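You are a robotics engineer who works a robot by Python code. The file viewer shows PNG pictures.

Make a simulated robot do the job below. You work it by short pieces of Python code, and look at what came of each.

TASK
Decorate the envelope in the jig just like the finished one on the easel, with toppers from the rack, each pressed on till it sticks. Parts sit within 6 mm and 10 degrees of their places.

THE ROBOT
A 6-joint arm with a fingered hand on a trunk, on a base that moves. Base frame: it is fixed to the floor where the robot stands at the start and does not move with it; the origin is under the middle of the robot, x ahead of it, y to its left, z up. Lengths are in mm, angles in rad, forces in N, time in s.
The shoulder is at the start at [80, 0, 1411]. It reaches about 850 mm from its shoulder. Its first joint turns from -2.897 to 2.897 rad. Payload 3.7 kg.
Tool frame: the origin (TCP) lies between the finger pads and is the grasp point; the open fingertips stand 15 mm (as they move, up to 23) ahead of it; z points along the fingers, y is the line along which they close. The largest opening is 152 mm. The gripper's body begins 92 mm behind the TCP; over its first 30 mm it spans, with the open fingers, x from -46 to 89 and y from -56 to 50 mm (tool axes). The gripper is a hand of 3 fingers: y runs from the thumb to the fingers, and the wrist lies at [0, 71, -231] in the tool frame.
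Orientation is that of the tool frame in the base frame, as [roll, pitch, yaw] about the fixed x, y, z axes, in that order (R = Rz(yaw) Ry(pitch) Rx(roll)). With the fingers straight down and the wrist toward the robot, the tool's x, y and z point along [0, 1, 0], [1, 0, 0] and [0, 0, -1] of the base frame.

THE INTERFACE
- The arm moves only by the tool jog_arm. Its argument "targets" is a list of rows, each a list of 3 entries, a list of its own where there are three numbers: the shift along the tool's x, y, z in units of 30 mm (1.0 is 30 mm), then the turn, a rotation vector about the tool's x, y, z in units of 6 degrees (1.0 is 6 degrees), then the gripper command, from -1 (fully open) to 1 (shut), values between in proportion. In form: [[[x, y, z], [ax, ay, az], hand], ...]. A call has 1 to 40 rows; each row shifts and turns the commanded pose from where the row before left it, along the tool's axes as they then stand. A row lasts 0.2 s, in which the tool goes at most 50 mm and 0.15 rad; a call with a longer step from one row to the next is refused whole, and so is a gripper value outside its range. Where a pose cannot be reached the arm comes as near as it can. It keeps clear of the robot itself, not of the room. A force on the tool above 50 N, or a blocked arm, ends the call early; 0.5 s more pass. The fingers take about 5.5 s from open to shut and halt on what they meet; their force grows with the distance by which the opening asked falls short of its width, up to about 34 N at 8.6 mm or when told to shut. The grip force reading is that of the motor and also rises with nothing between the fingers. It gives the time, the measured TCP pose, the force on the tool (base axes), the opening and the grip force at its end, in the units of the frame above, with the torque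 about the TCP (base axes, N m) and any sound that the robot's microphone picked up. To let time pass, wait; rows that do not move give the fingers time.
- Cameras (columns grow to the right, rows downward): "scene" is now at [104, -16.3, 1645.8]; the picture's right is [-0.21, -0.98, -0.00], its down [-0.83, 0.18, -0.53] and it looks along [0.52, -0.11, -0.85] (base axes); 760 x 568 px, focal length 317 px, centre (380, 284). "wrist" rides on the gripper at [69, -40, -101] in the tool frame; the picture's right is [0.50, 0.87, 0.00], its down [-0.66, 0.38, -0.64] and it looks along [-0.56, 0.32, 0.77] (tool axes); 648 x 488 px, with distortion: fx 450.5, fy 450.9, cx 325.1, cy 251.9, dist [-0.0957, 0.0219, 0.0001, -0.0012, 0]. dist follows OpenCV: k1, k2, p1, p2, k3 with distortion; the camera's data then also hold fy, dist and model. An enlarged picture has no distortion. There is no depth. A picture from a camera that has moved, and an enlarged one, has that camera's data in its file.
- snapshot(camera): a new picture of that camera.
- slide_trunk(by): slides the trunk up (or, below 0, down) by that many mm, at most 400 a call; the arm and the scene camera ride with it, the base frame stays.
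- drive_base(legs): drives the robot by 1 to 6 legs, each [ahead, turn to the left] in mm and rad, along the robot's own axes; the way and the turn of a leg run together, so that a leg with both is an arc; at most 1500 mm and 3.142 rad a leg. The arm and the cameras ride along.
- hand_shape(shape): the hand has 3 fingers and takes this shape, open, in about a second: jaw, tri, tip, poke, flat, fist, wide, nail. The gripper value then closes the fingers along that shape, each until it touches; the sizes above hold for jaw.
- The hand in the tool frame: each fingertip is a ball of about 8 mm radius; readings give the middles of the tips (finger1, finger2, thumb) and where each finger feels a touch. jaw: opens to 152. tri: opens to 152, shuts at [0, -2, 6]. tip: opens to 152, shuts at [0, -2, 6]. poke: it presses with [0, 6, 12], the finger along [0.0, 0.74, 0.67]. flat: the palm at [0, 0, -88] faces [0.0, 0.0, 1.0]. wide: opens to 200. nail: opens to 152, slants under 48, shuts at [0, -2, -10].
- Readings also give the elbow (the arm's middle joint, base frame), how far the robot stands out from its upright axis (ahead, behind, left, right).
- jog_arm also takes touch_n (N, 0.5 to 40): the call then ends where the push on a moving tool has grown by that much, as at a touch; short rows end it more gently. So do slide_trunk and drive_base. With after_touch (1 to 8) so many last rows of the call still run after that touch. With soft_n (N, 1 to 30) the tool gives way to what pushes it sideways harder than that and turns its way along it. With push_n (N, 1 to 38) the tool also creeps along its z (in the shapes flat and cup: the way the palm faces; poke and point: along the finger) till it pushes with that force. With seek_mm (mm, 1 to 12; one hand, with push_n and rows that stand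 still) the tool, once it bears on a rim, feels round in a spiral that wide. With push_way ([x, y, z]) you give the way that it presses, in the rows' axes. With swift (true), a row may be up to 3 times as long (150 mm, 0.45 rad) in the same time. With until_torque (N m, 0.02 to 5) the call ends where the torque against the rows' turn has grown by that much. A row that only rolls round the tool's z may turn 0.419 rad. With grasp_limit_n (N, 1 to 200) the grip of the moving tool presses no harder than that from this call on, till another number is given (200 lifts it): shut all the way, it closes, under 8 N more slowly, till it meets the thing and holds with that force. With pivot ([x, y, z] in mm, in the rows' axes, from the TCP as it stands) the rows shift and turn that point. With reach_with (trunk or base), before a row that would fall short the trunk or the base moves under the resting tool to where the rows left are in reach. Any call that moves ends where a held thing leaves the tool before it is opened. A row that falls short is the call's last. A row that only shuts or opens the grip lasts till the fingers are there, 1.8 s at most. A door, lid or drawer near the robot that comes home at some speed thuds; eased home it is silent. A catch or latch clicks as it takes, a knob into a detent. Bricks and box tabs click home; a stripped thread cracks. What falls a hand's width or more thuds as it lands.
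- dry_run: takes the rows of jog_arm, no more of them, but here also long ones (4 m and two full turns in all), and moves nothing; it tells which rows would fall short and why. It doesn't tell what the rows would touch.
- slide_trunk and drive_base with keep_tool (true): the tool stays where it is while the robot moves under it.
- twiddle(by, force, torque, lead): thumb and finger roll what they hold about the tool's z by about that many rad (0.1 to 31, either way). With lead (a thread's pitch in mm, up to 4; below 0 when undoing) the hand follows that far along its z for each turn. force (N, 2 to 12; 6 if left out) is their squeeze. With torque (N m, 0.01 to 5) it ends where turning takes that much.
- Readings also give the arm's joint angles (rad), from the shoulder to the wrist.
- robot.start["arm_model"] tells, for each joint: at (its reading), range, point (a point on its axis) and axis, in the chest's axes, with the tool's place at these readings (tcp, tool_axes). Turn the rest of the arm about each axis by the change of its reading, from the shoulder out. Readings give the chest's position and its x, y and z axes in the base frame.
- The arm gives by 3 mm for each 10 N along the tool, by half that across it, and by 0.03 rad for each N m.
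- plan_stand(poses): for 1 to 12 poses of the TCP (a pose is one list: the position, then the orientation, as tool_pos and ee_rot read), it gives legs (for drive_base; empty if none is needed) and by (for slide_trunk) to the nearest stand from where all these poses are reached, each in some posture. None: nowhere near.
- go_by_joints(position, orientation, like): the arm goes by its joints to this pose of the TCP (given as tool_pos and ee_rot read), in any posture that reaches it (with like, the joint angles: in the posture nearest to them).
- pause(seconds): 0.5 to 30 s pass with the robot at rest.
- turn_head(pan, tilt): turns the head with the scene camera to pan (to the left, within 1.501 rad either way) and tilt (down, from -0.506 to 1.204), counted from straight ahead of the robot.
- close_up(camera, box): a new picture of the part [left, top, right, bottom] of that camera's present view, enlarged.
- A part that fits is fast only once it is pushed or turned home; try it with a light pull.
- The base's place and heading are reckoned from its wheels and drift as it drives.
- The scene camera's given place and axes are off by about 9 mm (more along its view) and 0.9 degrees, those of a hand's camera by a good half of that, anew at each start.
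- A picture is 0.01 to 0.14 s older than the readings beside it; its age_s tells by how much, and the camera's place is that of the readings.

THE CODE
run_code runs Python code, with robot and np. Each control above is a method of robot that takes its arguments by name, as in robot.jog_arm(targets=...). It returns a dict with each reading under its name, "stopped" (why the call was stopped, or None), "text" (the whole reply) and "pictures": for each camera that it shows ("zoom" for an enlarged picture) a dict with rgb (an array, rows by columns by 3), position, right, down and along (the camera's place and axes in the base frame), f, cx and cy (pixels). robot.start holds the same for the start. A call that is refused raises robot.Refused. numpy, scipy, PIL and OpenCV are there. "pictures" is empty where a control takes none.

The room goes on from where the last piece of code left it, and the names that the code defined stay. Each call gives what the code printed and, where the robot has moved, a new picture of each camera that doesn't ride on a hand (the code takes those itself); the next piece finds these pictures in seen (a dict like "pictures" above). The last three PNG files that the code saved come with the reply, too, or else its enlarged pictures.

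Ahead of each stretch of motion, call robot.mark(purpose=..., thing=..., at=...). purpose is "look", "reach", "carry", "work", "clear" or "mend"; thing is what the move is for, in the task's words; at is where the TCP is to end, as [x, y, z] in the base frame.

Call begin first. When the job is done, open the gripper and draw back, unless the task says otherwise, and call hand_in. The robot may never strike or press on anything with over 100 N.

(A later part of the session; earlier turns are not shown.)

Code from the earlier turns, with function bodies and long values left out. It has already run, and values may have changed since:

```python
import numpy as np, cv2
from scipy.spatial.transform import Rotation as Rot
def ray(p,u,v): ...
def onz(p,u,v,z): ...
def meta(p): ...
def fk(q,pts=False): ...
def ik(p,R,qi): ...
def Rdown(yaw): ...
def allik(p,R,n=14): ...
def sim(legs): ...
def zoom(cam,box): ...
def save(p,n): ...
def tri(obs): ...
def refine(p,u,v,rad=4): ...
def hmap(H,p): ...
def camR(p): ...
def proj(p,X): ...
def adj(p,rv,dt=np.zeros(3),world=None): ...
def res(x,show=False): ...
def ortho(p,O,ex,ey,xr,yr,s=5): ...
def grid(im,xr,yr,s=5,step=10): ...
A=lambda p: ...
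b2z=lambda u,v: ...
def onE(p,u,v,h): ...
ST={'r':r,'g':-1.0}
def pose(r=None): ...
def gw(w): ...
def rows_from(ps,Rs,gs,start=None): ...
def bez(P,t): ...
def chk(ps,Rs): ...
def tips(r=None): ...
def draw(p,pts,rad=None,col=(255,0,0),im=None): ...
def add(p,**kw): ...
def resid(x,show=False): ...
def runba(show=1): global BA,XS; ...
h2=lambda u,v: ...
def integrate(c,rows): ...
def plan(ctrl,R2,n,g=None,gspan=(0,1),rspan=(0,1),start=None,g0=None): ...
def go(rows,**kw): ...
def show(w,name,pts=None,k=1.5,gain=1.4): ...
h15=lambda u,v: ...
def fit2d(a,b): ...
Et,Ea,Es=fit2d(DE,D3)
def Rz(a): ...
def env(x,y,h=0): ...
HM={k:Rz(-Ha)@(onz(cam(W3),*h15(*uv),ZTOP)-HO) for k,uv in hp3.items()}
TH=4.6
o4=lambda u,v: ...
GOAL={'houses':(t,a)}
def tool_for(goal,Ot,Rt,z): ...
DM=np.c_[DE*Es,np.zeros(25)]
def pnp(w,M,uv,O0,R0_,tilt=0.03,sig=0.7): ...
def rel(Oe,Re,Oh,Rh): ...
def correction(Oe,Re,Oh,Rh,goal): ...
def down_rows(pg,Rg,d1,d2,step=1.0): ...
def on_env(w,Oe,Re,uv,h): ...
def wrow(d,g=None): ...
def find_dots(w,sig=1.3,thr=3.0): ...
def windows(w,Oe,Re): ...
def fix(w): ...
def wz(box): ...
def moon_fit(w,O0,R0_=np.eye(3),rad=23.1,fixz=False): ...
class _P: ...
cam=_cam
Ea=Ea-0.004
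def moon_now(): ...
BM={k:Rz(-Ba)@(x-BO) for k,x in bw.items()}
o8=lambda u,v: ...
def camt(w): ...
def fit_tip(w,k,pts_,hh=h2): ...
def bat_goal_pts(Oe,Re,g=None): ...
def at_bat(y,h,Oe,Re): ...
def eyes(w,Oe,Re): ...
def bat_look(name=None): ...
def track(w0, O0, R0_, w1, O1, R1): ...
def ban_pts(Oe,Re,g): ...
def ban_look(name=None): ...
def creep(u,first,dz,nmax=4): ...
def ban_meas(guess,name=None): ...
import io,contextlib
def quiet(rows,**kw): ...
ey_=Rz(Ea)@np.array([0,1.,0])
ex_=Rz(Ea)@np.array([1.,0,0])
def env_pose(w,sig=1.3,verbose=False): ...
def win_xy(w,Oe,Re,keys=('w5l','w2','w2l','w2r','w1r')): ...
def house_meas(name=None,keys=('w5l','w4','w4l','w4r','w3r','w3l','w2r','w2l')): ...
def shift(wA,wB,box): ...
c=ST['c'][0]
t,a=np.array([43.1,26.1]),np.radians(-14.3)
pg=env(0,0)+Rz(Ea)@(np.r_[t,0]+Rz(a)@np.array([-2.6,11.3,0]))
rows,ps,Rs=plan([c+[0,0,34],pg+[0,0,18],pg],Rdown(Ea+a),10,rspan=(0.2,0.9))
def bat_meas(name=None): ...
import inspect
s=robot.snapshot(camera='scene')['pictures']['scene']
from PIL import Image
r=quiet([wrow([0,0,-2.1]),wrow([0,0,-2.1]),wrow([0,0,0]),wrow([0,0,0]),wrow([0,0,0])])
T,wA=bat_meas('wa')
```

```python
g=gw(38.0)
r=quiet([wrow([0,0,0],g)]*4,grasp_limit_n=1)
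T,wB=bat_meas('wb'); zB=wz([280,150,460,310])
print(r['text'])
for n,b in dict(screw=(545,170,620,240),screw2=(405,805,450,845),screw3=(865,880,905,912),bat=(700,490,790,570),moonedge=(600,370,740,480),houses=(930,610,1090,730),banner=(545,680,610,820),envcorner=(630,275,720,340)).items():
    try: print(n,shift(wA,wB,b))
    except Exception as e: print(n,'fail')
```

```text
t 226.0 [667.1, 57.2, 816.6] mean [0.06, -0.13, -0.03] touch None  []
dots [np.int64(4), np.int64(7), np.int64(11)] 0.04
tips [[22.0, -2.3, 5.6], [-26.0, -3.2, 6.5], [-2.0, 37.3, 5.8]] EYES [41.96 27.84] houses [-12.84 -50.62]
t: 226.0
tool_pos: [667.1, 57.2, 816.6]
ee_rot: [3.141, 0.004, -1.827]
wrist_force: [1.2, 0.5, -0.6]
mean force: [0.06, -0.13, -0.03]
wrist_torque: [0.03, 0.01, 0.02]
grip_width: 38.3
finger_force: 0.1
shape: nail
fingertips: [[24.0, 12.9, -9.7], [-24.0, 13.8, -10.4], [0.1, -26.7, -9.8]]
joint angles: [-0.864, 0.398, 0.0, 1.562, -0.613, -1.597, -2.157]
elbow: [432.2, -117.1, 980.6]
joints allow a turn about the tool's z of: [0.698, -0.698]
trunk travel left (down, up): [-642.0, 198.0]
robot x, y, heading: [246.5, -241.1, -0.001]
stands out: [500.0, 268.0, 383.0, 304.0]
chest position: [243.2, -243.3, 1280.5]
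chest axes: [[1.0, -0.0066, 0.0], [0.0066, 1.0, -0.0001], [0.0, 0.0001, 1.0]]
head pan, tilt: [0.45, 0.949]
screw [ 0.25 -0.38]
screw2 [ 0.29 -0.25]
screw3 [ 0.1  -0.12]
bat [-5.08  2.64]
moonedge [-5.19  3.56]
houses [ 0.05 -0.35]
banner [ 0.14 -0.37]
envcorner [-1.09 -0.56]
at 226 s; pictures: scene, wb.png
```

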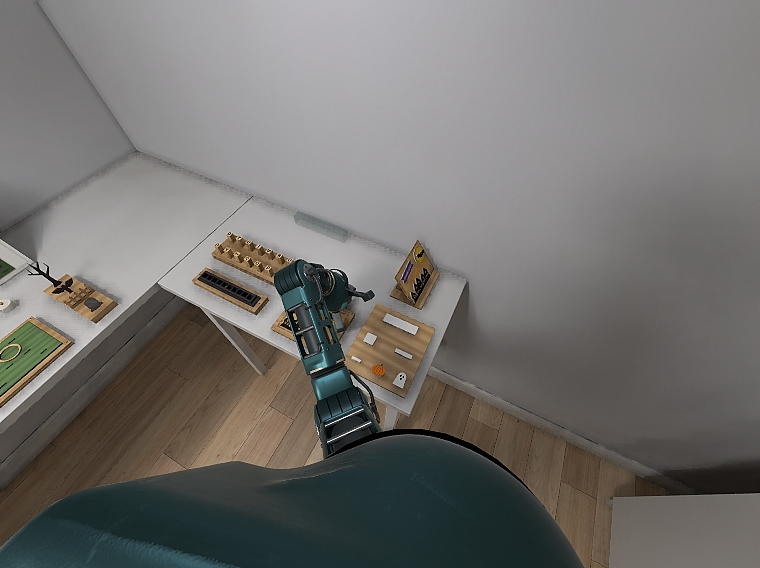

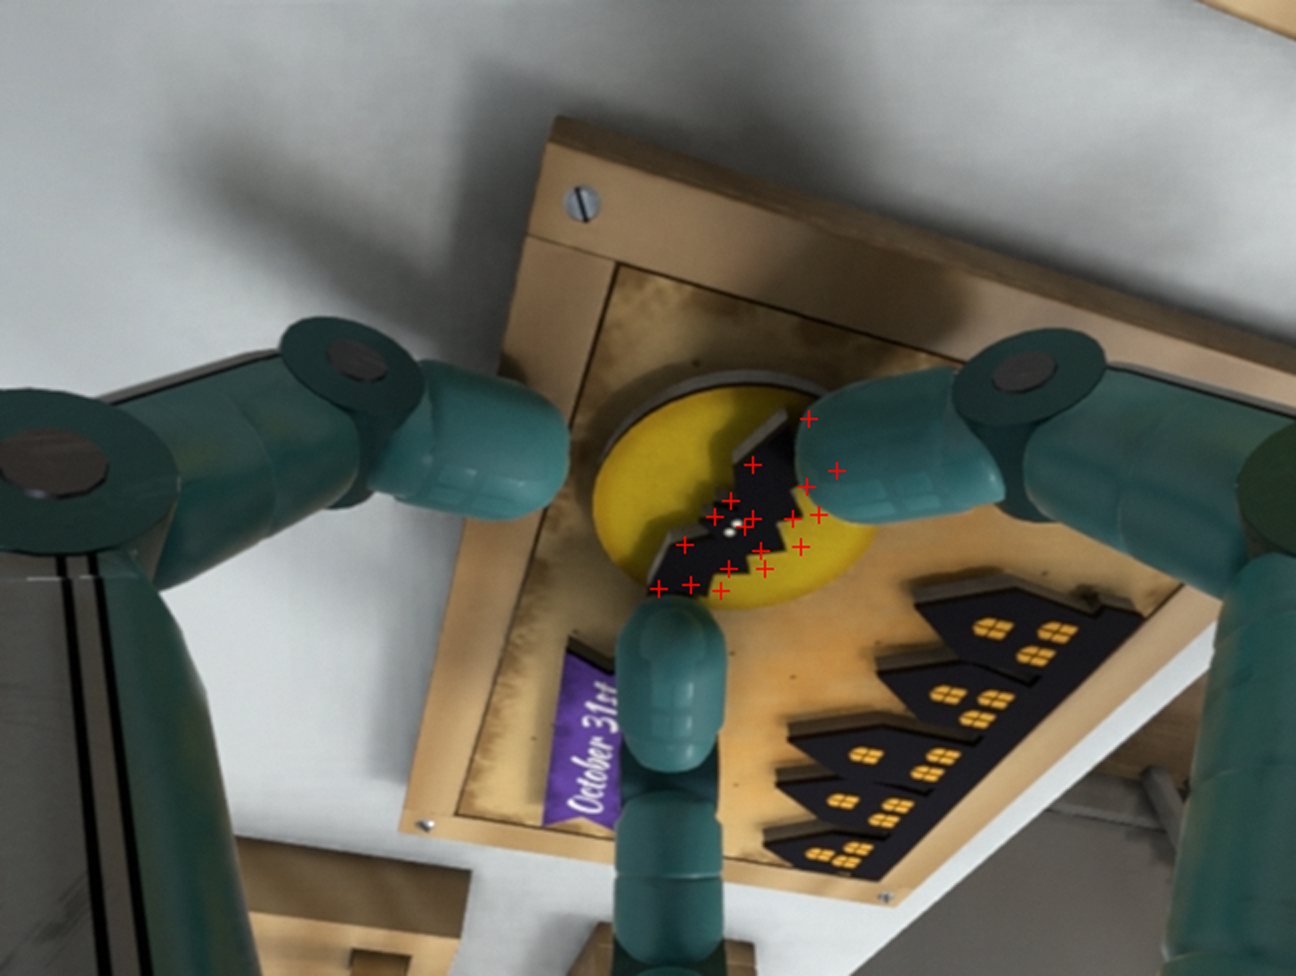

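```python
w=wz([0,0,648,488]); z_=wz([230,110,500,314]); Oe,Re=env_pose(w,verbose=True)
M=moon_fit(z_,Oe+Re@np.array([42,25.5,TH]),Re,fixz=True); print('moon',(M-Oe)@Re, M)
M2=moon_fit(z_,Oe+Re@np.array([42,25.5,TH]),Re,fixz=False); print('moon free z',(M2-Oe)@Re)
print('tips env',((tips()-Oe)@Re).round(1),'tcp',((pose()[0]-Oe)@Re).round(1), 'Oe',Oe, Rot.from_matrix(Re).as_euler('xyz',degrees=True))
save(np.clip(z_['rgb']*1.4,0,255).astype(np.uint8),'z1')
im=ortho(cam(w),Oe+Re[:,2]*TH,Re[:,0],Re[:,1],(-20,100),(-30,80),s=8); save(np.clip(im*1.4,0,255).astype(np.uint8),'o1')
```

```text
dots [np.int64(4), np.int64(7), np.int64(11)] 0.04
moon inliers 0.51
moon [41.13186138 27.01514544  4.60000221] [657.24133623  59.93852537 815.91877825]
moon inliers 1.0
moon free z [116.41523029  41.71596521 105.57623097]
tips env [[63.9 18.5 14.9]
 [17.2 29.4 15.8]
 [50.5 62.7 15.1]] tcp [43.8 36.9  5.3] Oe [630.54932656 101.2810386  811.32080651] [  0.01055973   0.00976376 -90.44778625]
at 226 s; pictures: z1.png, o1.png
```

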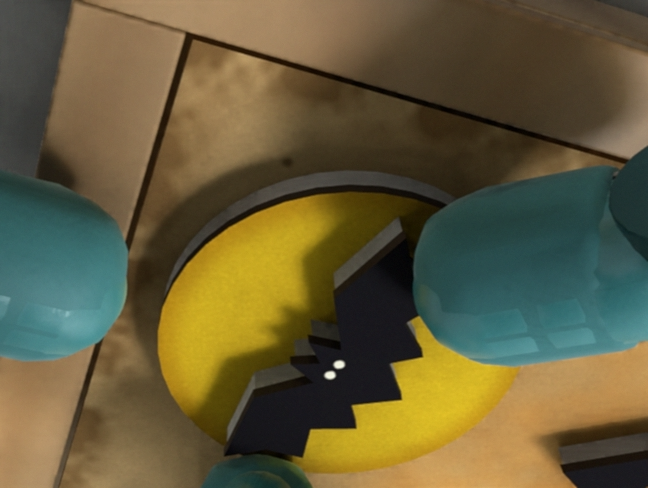

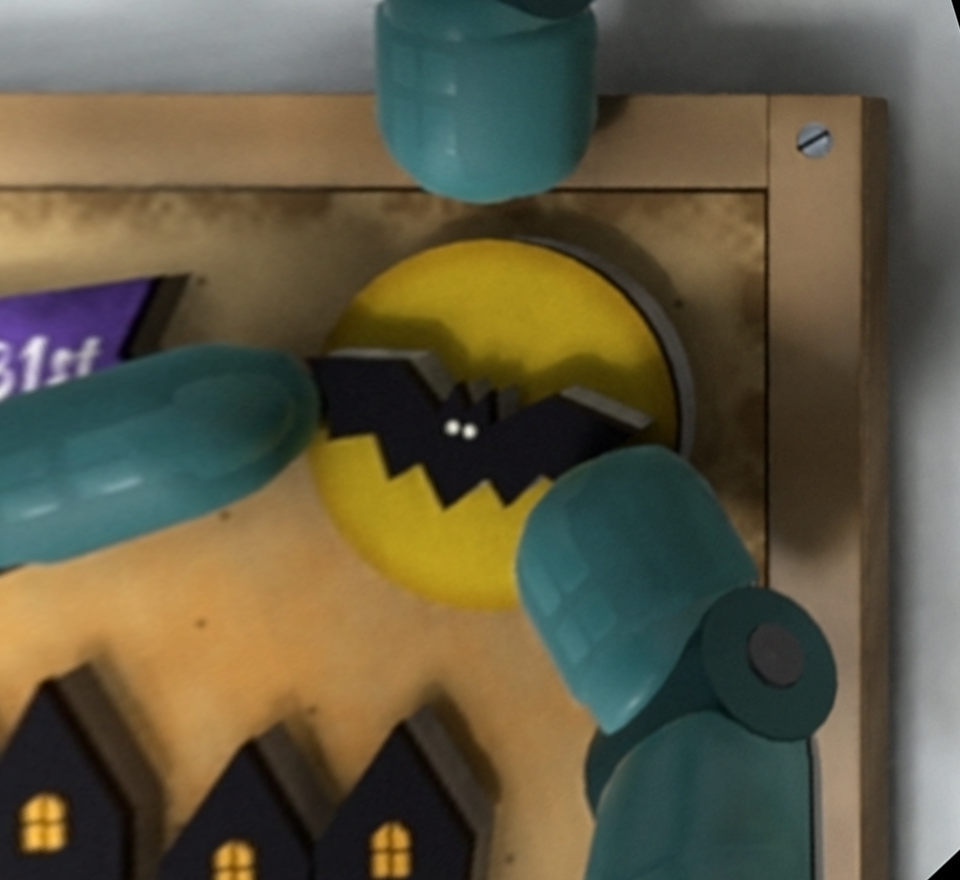

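```python
def moon_meas(name=None,guess=(42,26),h=0):
    w=wz([0,0,648,488]); Oe,Re=env_pose(w,verbose=True)
    u,v=proj(cam(w),Oe+Re@np.r_[guess,TH+h])[0]; z_=wz([int(u-130),int(v-98),int(u+130),int(v+98)])
    M=(moon_fit(z_,Oe+Re@np.r_[guess,TH+h],Re,fixz=True)-Oe)@Re; T=(tips()-Oe)@Re-M
    global t; t=M[:2]+[0.8,0.9]
    print('MOON',M.round(2),'EYES',eyes(z_,Oe,Re).round(2),'tcp-moon',((pose()[0]-Oe)@Re-M).round(2),'tip radii',np.linalg.norm(T[:,:2],axis=1).round(1),'h',T[:,2].round(1))
    if name: show(w,name,np.array([Oe+Re@(M+23.1*np.array([np.cos(q),np.sin(q),0])) for q in np.arange(12)*np.pi/6]),k=2,gain=1.3)
    return M,T,w,Oe,Re
d=M-pose()[0]; d[2]=0; print(d)
robot.mark(purpose='mend',thing='moon topper',at=[M[0],M[1],811.0])
r=quiet([wrow([0,0,0],gw(47.5))]+[wrow(d*k_+[0,0,z]) for k_,z in ((0.2,0),(0.35,0),(0.3,-0.3),(0.15,-0.7))]+[wrow([0,0,0])]) if False else None
g=gw(47.5)
r=quiet([wrow([0,0,0],g)]+[wrow(d*k_+[0,0,z],g) for k_,z in ((0.2,0),(0.35,0),(0.3,-0.3),(0.15,-0.7))]+[wrow([0,0,0],g)])
Mm,T,w,Oe,Re=moon_meas('wa')
```

```text
[-9.85866377  2.73852537  0.        ]
t 227.6 [657.2, 62.2, 814.9] mean None touch None  []
dots [np.int64(4), np.int64(11)] 0.0
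moon inliers 0.32
MOON [40.64 27.2   4.6 ] EYES [41.03 28.28] tcp-moon [ 0.54  0.16 -0.56] tip radii [31.9 30.  32.1] h [8.7 9.4 9.2]
at 228 s; pictures: scene, wa.png
```

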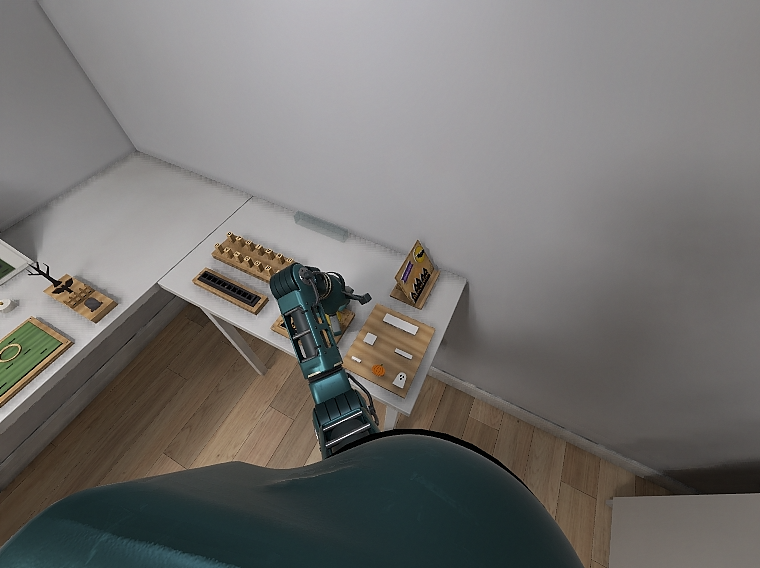

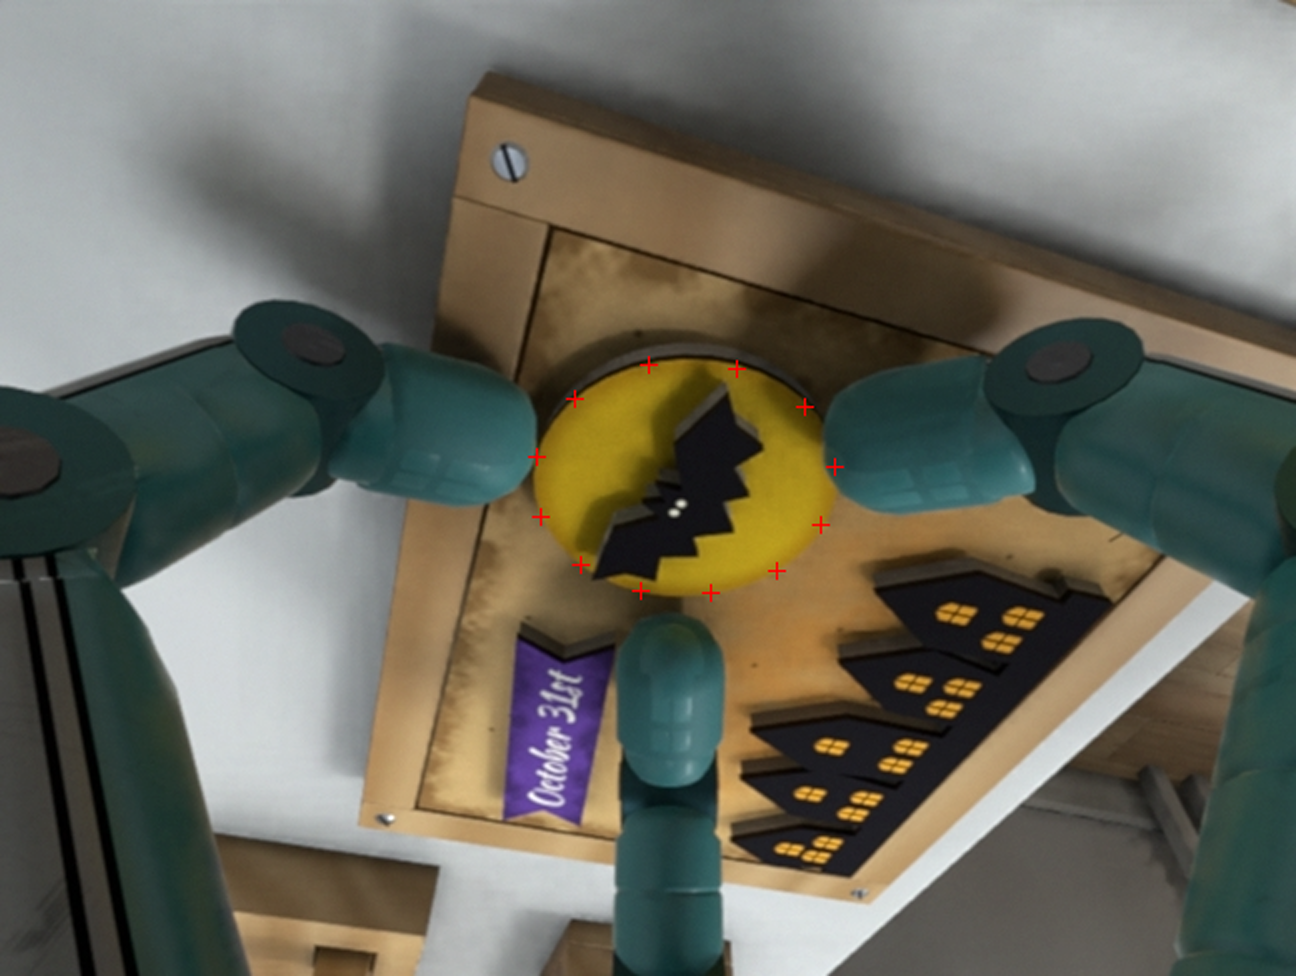

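```python
print(r['text']); print(DM.round(1).tolist()); print({k:np.round(v,1).tolist() for k,v in BM.items()}); print(GOAL)
print(find_dots(w,1.3).round(0).tolist()); print(proj(cam(w),DM@Re.T+Oe).round(0).tolist())
```

```text
t: 227.6
tool_pos: [657.2, 62.2, 814.9]
ee_rot: [-3.14, 0.004, -1.827]
wrist_force: [0.2, 0.0, -0.4]
wrist_torque: [0.0, 0.0, -0.01]
grip_width: 47.5
finger_force: 0.1
shape: nail
fingertips: [[27.6, 15.3, -9.4], [-25.9, 16.2, -9.9], [-0.1, -31.8, -9.7]]
joint angles: [-0.887, 0.386, 0.0, 1.576, -0.621, -1.611, -2.143]
elbow: [424.8, -116.8, 977.8]
joints allow a turn about the tool's z of: [0.698, -0.873]
trunk travel left (down, up): [-642.0, 198.0]
robot x, y, heading: [246.5, -241.1, -0.001]
stands out: [494.0, 268.0, 389.0, 304.0]
chest position: [243.2, -243.3, 1280.5]
chest axes: [[1.0, -0.0066, 0.0], [0.0066, 1.0, -0.0002], [0.0, 0.0002, 1.0]]
head pan, tilt: [0.45, 0.949]
[[-36.5, 44.4, 0.0], [-30.4, 41.3, 0.0], [0.2, 43.9, 0.0], [27.3, 42.3, 0.0], [62.2, 40.9, 0.0], [-9.0, 27.6, 0.0], [-42.5, 10.4, 0.0], [-40.7, -3.9, 0.0], [-0.9, 16.7, 0.0], [3.0, 13.4, 0.0], [25.6, 25.8, 0.0], [-0.2, -0.7, 0.0], [14.3, -12.1, 0.0], [-19.8, -26.7, 0.0], [-18.3, -31.8, 0.0], [-3.2, -27.4, 0.0], [49.2, 3.9, 0.0], [58.1, 7.5, 0.0], [53.2, -2.5, 0.0], [58.6, 0.7, 0.0], [50.8, -11.7, 0.0], [64.0, -12.9, 0.0], [21.8, -35.5, 0.0], [39.9, -31.6, 0.0], [31.6, -44.3, 0.0]]
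{'eL': [-1.0, 0.1, 0.0], 'eR': [0.9, 0.1, 0.0], 'wL': [-19.8, 4.1, 0.0], 'wR': [20.0, 4.2, 0.0], 'b1': [-14.7, -4.8, 0.0], 'b2': [-6.8, -7.7, 0.0], 'tail': [0.1, -9.7, 0.0], 'b3': [6.9, -7.7, 0.0], 'b4': [14.9, -4.9, 0.0], 'nL': [-3.8, -5.0, 0.0], 'nR': [4.2, -5.1, 0.0], 'pR': [9.5, 6.2, 0.0], 'qL': [-16.0, 0.2, 0.0], 'earL': [-1.9, 5.0, 0.0], 'earR': [2.1, 5.0, 0.0], 'pL': [-9.2, 6.1, 0.0], 'mR': [10.3, -3.1, 0.0], 'mL': [-9.9, -2.9, 0.0]}
{'houses': (array([-12.70275355, -50.19223794]), np.float64(-0.00015997390702541376)), 'moon': (array([43.4, 25.5]), 0.0), 'bat': (array([44.39891613, 26.92660038]), np.float64(-0.2582014564122306)), 'banner': (array([-29.52341061,  31.87389171]), np.float64(0.1357568116958502))}
[[235.0, 100.0], [240.0, 102.0], [255.0, 106.0], [277.0, 114.0], [290.0, 117.0], [308.0, 122.0], [273.0, 124.0], [318.0, 125.0], [331.0, 129.0], [337.0, 131.0], [346.0, 133.0], [270.0, 135.0], [359.0, 137.0], [365.0, 139.0], [377.0, 143.0], [391.0, 147.0], [398.0, 149.0], [267.0, 150.0], [405.0, 151.0], [412.0, 153.0], [418.0, 155.0], [426.0, 157.0], [440.0, 161.0], [264.0, 163.0], [450.0, 164.0], [319.0, 167.0], [457.0, 167.0], [466.0, 169.0], [262.0, 172.0], [484.0, 174.0], [261.0, 176.0], [318.0, 181.0], [372.0, 181.0], [311.0, 183.0], [305.0, 186.0], [385.0, 187.0], [258.0, 188.0], [388.0, 189.0], [295.0, 191.0], [250.0, 251.0], [239.0, 271.0], [579.0, 279.0], [488.0, 286.0], [234.0, 288.0], [526.0, 291.0], [565.0, 291.0], [519.0, 297.0], [231.0, 302.0], [477.0, 306.0], [510.0, 308.0], [506.0, 315.0], [500.0, 321.0], [377.0, 332.0], [224.0, 335.0], [222.0, 340.0], [456.0, 341.0], [480.0, 343.0], [222.0, 346.0], [469.0, 346.0], [477.0, 349.0], [224.0, 350.0], [471.0, 354.0], [423.0, 357.0], [218.0, 359.0], [380.0, 365.0], [216.0, 367.0], [454.0, 373.0], [451.0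, 378.0], [213.0, 382.0], [210.0, 394.0], [208.0, 402.0], [429.0, 403.0], [218.0, 405.0], [222.0, 406.0], [232.0, 407.0], [240.0, 409.0], [268.0, 413.0], [276.0, 415.0], [289.0, 416.0], [299.0, 418.0], [399.0, 433.0], [160.0, 474.0], [184.0, 480.0]]
[[246.0, 363.0], [256.0, 356.0], [264.0, 308.0], [285.0, 256.0], [319.0, 167.0], [301.0, 332.0], [319.0, 385.0], [351.0, 388.0], [334.0, 324.0], [345.0, 320.0], [331.0, 271.0], [377.0, 332.0], [419.0, 314.0], [417.0, 372.0], [429.0, 372.0], [435.0, 349.0], [420.0, 234.0], [422.0, 208.0], [445.0, 229.0], [443.0, 213.0], [467.0, 241.0], [493.0, 209.0], [486.0, 314.0], [504.0, 278.0], [522.0, 302.0]]
at 228 s; pictures: none, as the robot has not moved
```

```python
env_pose0=env_pose
HT,HA=np.array([-12.6,-50.8]),np.radians(0.8)
def env_pose(w,sig=1.3,verbose=False,keys=('w5l','w4','w4l','w4r','w3r','w3l','w2r','w2l')):
    O,R=env_pose0(w,sig); c=cam(w); pts=find_dots(w,sig)
    for it in range(2):
        q=np.array(win_xy(w,O,R,keys)); Mw=np.array([np.r_[HT,TH]+Rz(HA)@HM[k] for k in keys]); Q=np.c_[q+np.array([HM[k][:2] for k in keys]),[TH]*len(keys)]
        ok=np.linalg.norm(Q-Mw,axis=1)<(3,1)[it]
        D=np.linalg.norm(proj(c,DM@R.T+O)[:,None]-pts[None],axis=2); ks=np.nonzero(D.min(1)<2.5)[0]
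        X=np.r_[Mw[ok],DM[ks],DM[ks]]; uv=np.r_[proj(c,Q[ok]@R.T+O).reshape(-1,2),pts[D.argmin(1)[ks]],pts[D.argmin(1)[ks]]]
        with contextlib.redirect_stdout(io.StringIO()): O,R=pnp(w,X,uv,O,Rz(Rot.from_matrix(R).as_euler('xyz')[2]),tilt=0.01)
    if verbose: print('windows',int(ok.sum()),'dots',ks.tolist(),'rms',np.sqrt(((proj(c,X@R.T+O)-uv)**2).mean()).round(2),'O',O.round(1))
    return O,R
Mm,T,w,Oe,Re=moon_meas()
u=T[:,:2]/np.linalg.norm(T[:,:2],axis=1)[:,None]; rr=np.linalg.norm(T[:,:2],axis=1)
dd=np.linalg.solve(np.c_[u,-np.ones(3)],-rr); print('centre shift',dd)
d=ex_*dd[0]+ey_*dd[1]
assert np.linalg.norm(d)<2.5
r=go([wrow(d*0.7+[0,0,-1.5]),wrow(d*0.3+[0,0,-1.8])]+[wrow([0,0,-1.2])]*5,touch_n=2.5)
Mm,T,w,Oe,Re=moon_meas('wa')
```

```text
windows 8 dots [4, 11] rms 0.13 O [630.1 103.3 811.2]
moon inliers 0.39
MOON [40.83 27.15  4.6 ] EYES [41.15 28.3 ] tcp-moon [ 0.14  0.13 -0.94] tip radii [31.6 30.3 31.9] h [8.2 9.1 8.8]
centre shift [-0.87808964 -0.43710271 31.29573966]
t: 229.2
tool_pos: [657.9, 63.0, 812.3]
ee_rot: [-3.14, 0.004, -1.827]
wrist_force: [0.6, -0.4, 0.9]
wrist_torque: [0.0, 0.0, 0.0]
grip_width: 47.5
finger_force: 0.1
fingertips: [[27.6, 15.3, -9.4], [-25.9, 16.2, -9.9], [-0.1, -31.8, -9.7]]
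touch: [-, -, [0.2, -32.8, -2.0]]
joint angles: [-0.887, 0.386, 0.0, 1.559, -0.621, -1.597, -2.131]
chest position: [243.1, -243.5, 1280.5]
stopped in row 5: the force on the tool changed by as much as was asked; the commanded pose now lies on the row's line, as far along as the tool got
measured - commanded [-0.6  0.8  5.8] [ 0.003 -0.003 -0.   ] stopped: stopped in row 5: the force on the tool changed by as much as was asked; the commanded pose now lies on the row's line, as far along as the tool got
Traceback (most recent call last):
  File "code109", line 19, in <module>
    Mm,T,w,Oe,Re=moon_meas('wa')
                 ~~~~~~~~~^^^^^^
  File "code107", line 2, in moon_meas
    w=wz([0,0,648,488]); Oe,Re=env_pose(w,verbose=True)
                               ~~~~~~~~^^^^^^^^^^^^^^^^
  File "code109", line 9, in env_pose
    X=np.r_[Mw[ok],DM[ks],DM[ks]]; uv=np.r_[proj(c,Q[ok]@R.T+O).reshape(-1,2),pts[D.argmin(1)[ks]],pts[D.argmin(1)[ks]]]
                                            ~~~~^^^^^^^^^^^^^^^
  File "code11", line 23, in proj
    return cv2.projectPoints(Xc,np.zeros(3),np.zeros(3),K,d)[0].reshape(-1,2)
           ^^^^^^^^^^^^^^^^^^^^^^^^^^^^^^^^^^^^^^^^^^^^^^^^^^^^^^^^^^^^
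AttributeError: 'NoneType' object has no attribute 'reshape'
at 229 s; pictures: scene, 380_zoom.png, 381_zoom.png, 383_zoom.png
```

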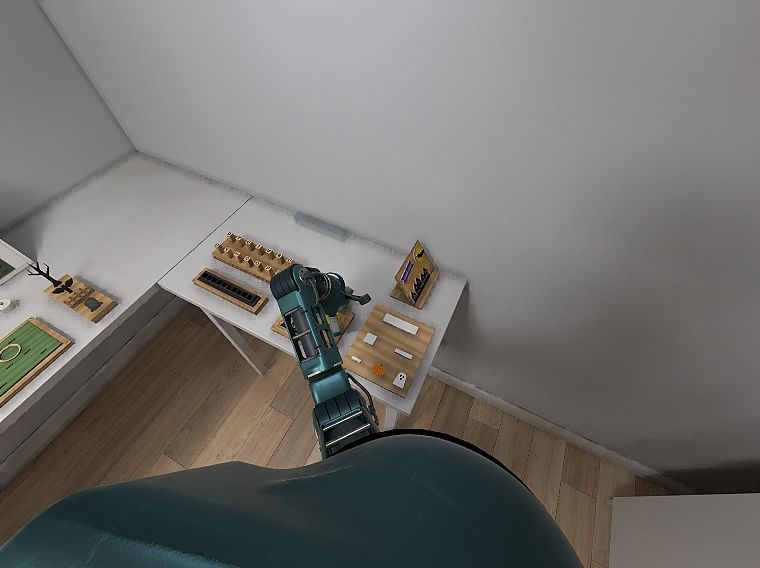

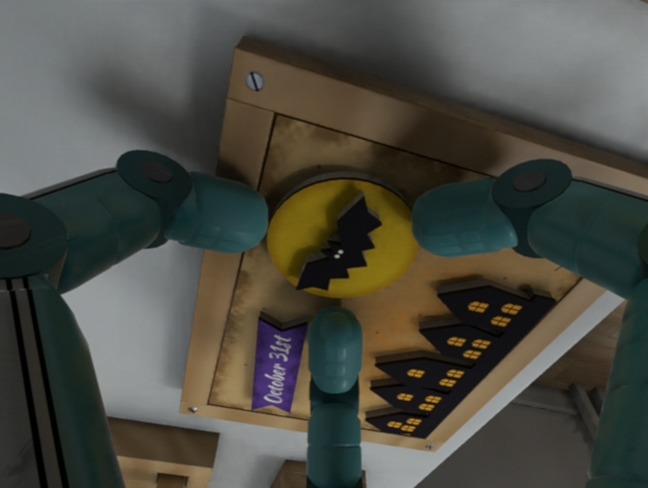

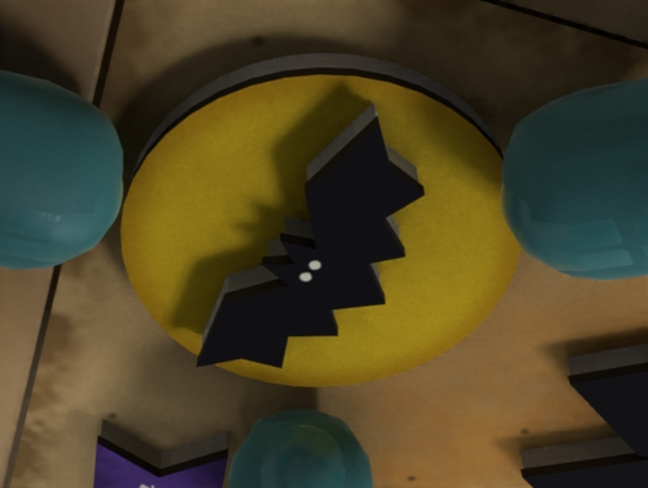

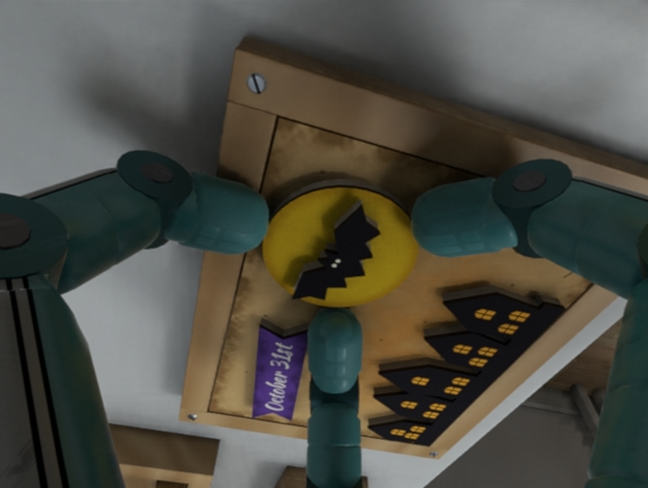

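```python
EP={'O':Oe.copy(),'R':Re.copy()}
def env_pose(w,sig=1.3,verbose=False,keys=('w5l','w4','w4l','w4r','w3r','w3l','w2r','w2l')):
    O,R=EP['O'],EP['R']; c=cam(w); pts=find_dots(w,sig)
    for it in range(4):
        q=np.array(win_xy(w,O,R,keys)); Mw=np.array([np.r_[HT,TH]+Rz(HA)@HM[k] for k in keys]); Q=np.c_[q+np.array([HM[k][:2] for k in keys]),[TH]*len(keys)]
        e=Q-Mw; ok=np.linalg.norm(e-np.median(e,0),axis=1)<(2,1,0.7,0.7)[it]
        D=np.linalg.norm(proj(c,DM@R.T+O)[:,None]-pts[None],axis=2); ks=np.nonzero(D.min(1)<(0,3,2,1.5)[it])[0]
        X=np.r_[Mw[ok],DM[ks],DM[ks]]; uv=np.r_[proj(c,Q[ok]@R.T+O).reshape(-1,2),pts[D.argmin(1)[ks]],pts[D.argmin(1)[ks]]]
        with contextlib.redirect_stdout(io.StringIO()): O,R=pnp(w,X,uv,O,Rz(Rot.from_matrix(R).as_euler('xyz')[2]),tilt=0.01)
    if verbose: print('windows',int(ok.sum()),'dots',ks.tolist(),'rms',np.sqrt(((proj(c,X@R.T+O)-uv)**2).mean()).round(2),'O',O.round(1))
    return O,R
Mm,T,w,Oe,Re=moon_meas('wa')
print((T+Mm).round(1))
```

```text
windows 8 dots [11] rms 0.11 O [630.2 102.8 812.9]
moon inliers 0.48
MOON [40.06 28.62  5.24] EYES [39.76 29.76] tcp-moon [-0.37 -0.73 -5.87] tip radii [31.9 31.1 31. ] h [3.3 4.2 3.9]
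[[62.7  6.1  8.5]
 [10.6 18.6  9.4]
 [47.6 58.7  9.2]]
at 229 s; pictures: wa.png
```

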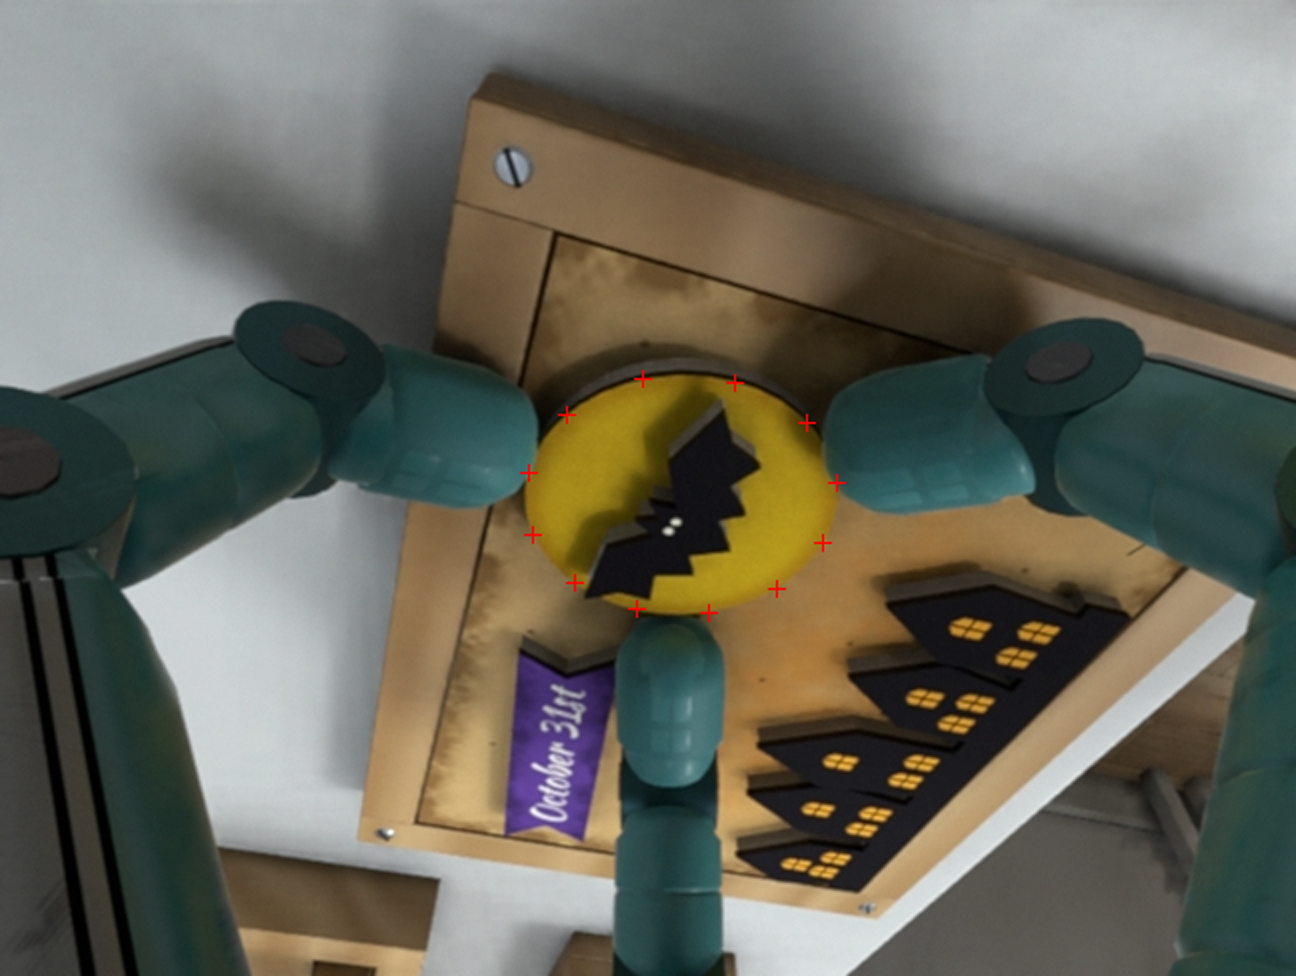

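```python
def env_pose(w,sig=1.3,verbose=False,keys=('w5l','w4','w4l','w4r','w3r','w3l','w2r','w2l')):
    O,R=EP['O'],EP['R']; c=cam(w); g_=cv2.cvtColor(w['rgb'],cv2.COLOR_RGB2GRAY).astype(np.float32); L=np.log(g_+8)
    G=cv2.GaussianBlur(L,(0,0),1.3); gxx=cv2.Sobel(G,-1,2,0); gyy=cv2.Sobel(G,-1,0,2); gxy=cv2.Sobel(G,-1,1,1)
    lam=(gxx+gyy)/2-np.sqrt(((gxx-gyy)/2)**2+gxy**2)
    def dots(rad):
        ks=[];ps=[]
        for k in (2,4,7,9,11,12,16,17,18,19,20,21):
            u,v=proj(c,DM[k]@R.T+O)[0].round().astype(int)
            if not(10<u<638 and 10<v<478) or not rad: continue
            p_=w['rgb'][v-rad-1:v+rad+2,u-rad-1:u+rad+2].astype(int)
            if (p_[...,0]<p_[...,1]).mean()>0.02: continue
            q=lam[v-rad:v+rad+1,u-rad:u+rad+1]; j,i=np.unravel_index(q.argmax(),q.shape); j+=v-rad; i+=u-rad
            if q.max()<0.09: continue
            s=np.clip(lam[j-1:j+2,i-1:i+2],0,None)**2; ks.append(k); ps.append([i+(s.sum(0)@[-1,0,1])/s.sum(),j+(s.sum(1)@[-1,0,1])/s.sum()])
        return np.array(ks,int),np.array(ps).reshape(-1,2)
    for it in range(4):
        q=np.array(win_xy(w,O,R,keys)); Mw=np.array([np.r_[HT,TH]+Rz(HA)@HM[k] for k in keys]); Q=np.c_[q+np.array([HM[k][:2] for k in keys]),[TH]*len(keys)]
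        e=Q-Mw; ok=np.linalg.norm(e-np.median(e,0),axis=1)<(2,1,0.7,0.7)[it]
        ks,ps=dots((0,7,3,2)[it])
        X=np.r_[Mw[ok],DM[ks],DM[ks]]; uv=np.r_[proj(c,Q[ok]@R.T+O).reshape(-1,2),ps,ps]
        with contextlib.redirect_stdout(io.StringIO()): O,R=pnp(w,X,uv,O,Rz(Rot.from_matrix(R).as_euler('xyz')[2]),tilt=0.01)
    if verbose: print('windows',int(ok.sum()),'dots',ks.tolist(),'rms',np.sqrt(((proj(c,X@R.T+O)-uv)**2).mean()).round(2),'O',O.round(1))
    return O,R
Mm,T,w,Oe,Re=moon_meas()
r=go([wrow([0,0,0],gw(38))]*5,push_n=2,grasp_limit_n=4)
Mm,T,w,Oe,Re=moon_meas('wa')
```

```text
windows 8 dots [2, 4, 11] rms 0.67 O [630.8 101.8 814.5]
moon inliers 0.47
MOON [39.21 28.25  3.38] EYES [40.48 30.28] tcp-moon [-0.7  -0.83 -6.25] tip radii [31.5 31.4 31.1] h [3.7 3.9 2.7]
t: 230.8
tool_pos: [658.1, 62.7, 812.2]
ee_rot: [3.141, 0.006, -1.827]
wrist_force: [0.5, 0.4, 3.2]
mean force: [0.93, 0.1, 2.61]
wrist_torque: [0.0, -0.01, 0.04]
grip_width: 40.7
finger_force: 3.6
fingertips: [[25.2, 14.0, -11.2], [-23.8, 14.7, -9.9], [-0.3, -29.2, -9.7]]
touch: [[19.6, 11.9, -5.2], [-18.7, 12.1, -4.9], [0.7, -23.8, -4.9]]
joint angles: [-0.887, 0.387, 0.0, 1.56, -0.62, -1.599, -2.133]
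chest position: [243.0, -243.6, 1280.5]
measured - commanded [ 0.2 -0.3 -0.1] [0.002 0.002 0.   ] stopped: None
windows 8 dots [2, 4, 11] rms 0.67 O [631.  101.2 813.6]
moon inliers 0.34
MOON [37.6  28.46  3.2 ] EYES [39.   30.64] tcp-moon [ 0.65 -1.03 -5.19] tip radii [29.8 27.6 28.6] h [6.5 5.  3.8]
at 231 s; pictures: scene, wa.png
```

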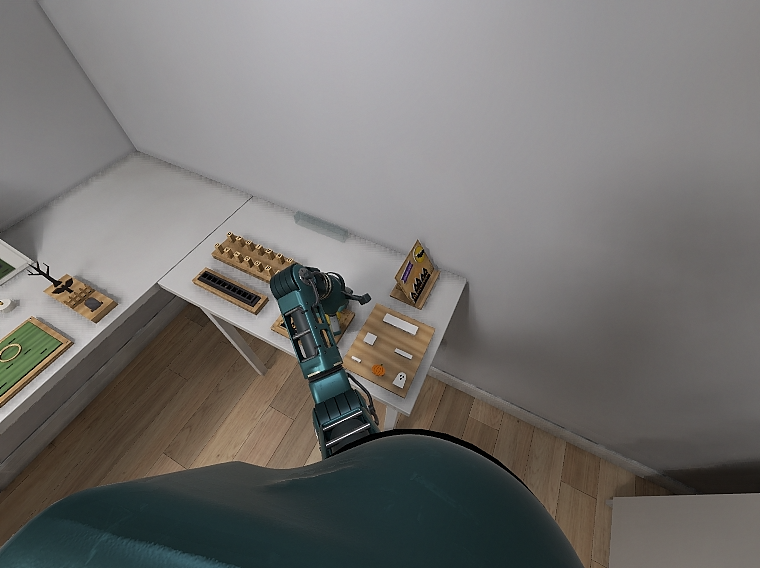

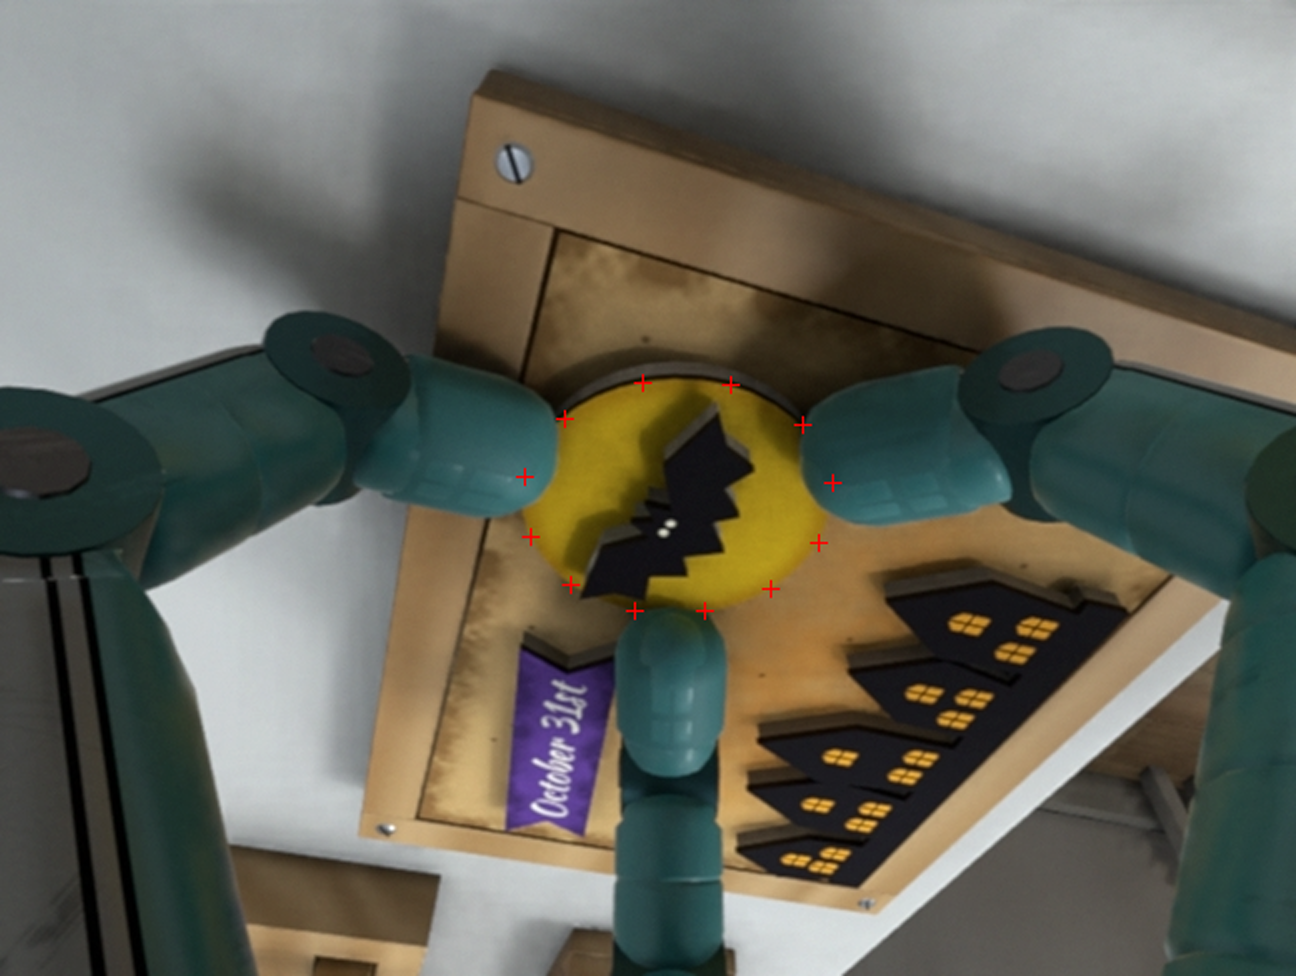

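```python
src=inspect.getsource(env_pose).replace('(2,4,7,9','(4,7,9'); exec(src)
Mm,T,wA,Oe,Re=moon_meas(); M_dn=Mm.copy()
p_dn=pose()[0]; ST['c']=(ST['c'][0]-[0,0,1.5],ST['c'][1])
r=go([wrow([0,0,s_]) for s_ in (1.5,2.0,2.5)]+[wrow([0,0,0])])
wB=wz([0,0,648,488]); show(wB,'wb',None,k=2,gain=1.3)
for n,b in dict(screw=(480,130,550,195),bat=(620,470,740,590),houses=(930,600,1070,680)).items():
    try: print(n,shift(wA,wB,b))
    except Exception as e: print(n,'fail')
```

```text
windows 8 dots [4] rms 0.11 O [630.3 102.4 811.9]
moon inliers 0.36
MOON [38.45 29.16  5.2 ] EYES [38.13 30.28] tcp-moon [ 1.04 -1.08 -4.77] tip radii [30.4 27.3 28.4] h [6.2 5.3 5. ]
t: 231.7
tool_pos: [657.4, 61.6, 815.6]
ee_rot: [3.141, 0.004, -1.825]
wrist_force: [0.0, -0.2, 0.5]
wrist_torque: [0.01, -0.02, -0.02]
grip_width: 40.4
finger_force: 4.1
fingertips: [[24.3, 13.7, -9.3], [-23.8, 14.7, -9.9], [0.1, -28.2, -9.7]]
touch: [[20.7, 11.9, -2.8], [-19.2, 12.4, -2.8], [1.3, -22.9, -3.2]]
joint angles: [-0.888, 0.387, 0.0, 1.576, -0.62, -1.614, -2.145]
chest position: [242.9, -243.5, 1280.5]
measured - commanded [-0.7 -1.1 -1.1] [-0.002  0.001  0.002] stopped: None
screw fail
bat [-0.06 -2.11]
houses fail
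at 232 s; pictures: scene, wb.png
```

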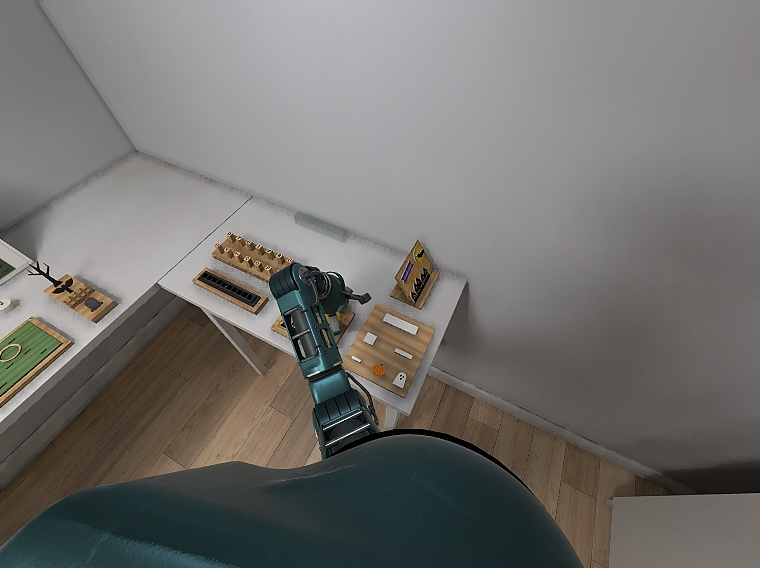

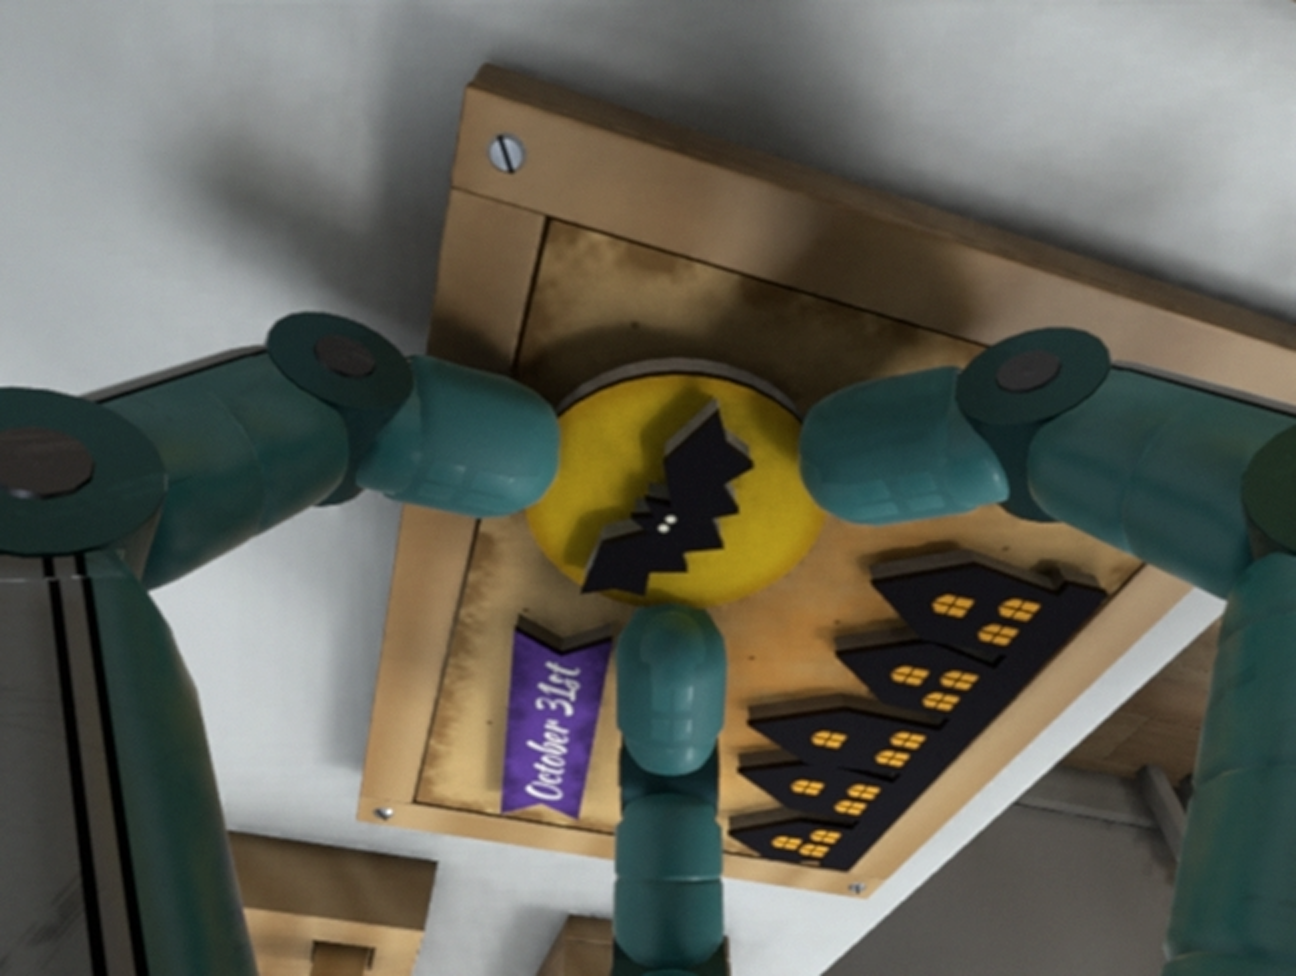

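```python
wC=wz([0,0,648,488]); print('creep',shift(wB,wC,(620,470,740,590)))
Mm,T,w,Oe,Re=moon_meas(guess=(39.5,28),h=3)
z_=wz([260,180,420,300+1]); 
im=ortho(cam(z_),Oe+Re[:,2]*(2*TH+3),Re[:,0],Re[:,1],(10,70),(5,50),s=16); save(np.clip(im*1.5,0,255).astype(np.uint8),'o1')
im=ortho(cam(w),Oe,Re[:,0],Re[:,1],(-95,95),(-72,72),s=6); save(np.clip(im*1.5,0,255).astype(np.uint8),'o2')
print(Rot.from_matrix(Re).as_euler('xyz',degrees=True))
```

```text
creep [-0.01 -0.01]
windows 8 dots [4] rms 0.1 O [631.  101.9 810.9]
moon inliers 0.36
MOON [39.13 27.58  8.57] EYES [37.17 27.75] tcp-moon [ 1.03 -0.98 -3.85] tip radii [29.4 27.3 27.5] h [5.3 6.2 5.9]
[ -0.1243344   -0.04808238 -90.23240501]
at 232 s; pictures: o1.png, o2.png
```

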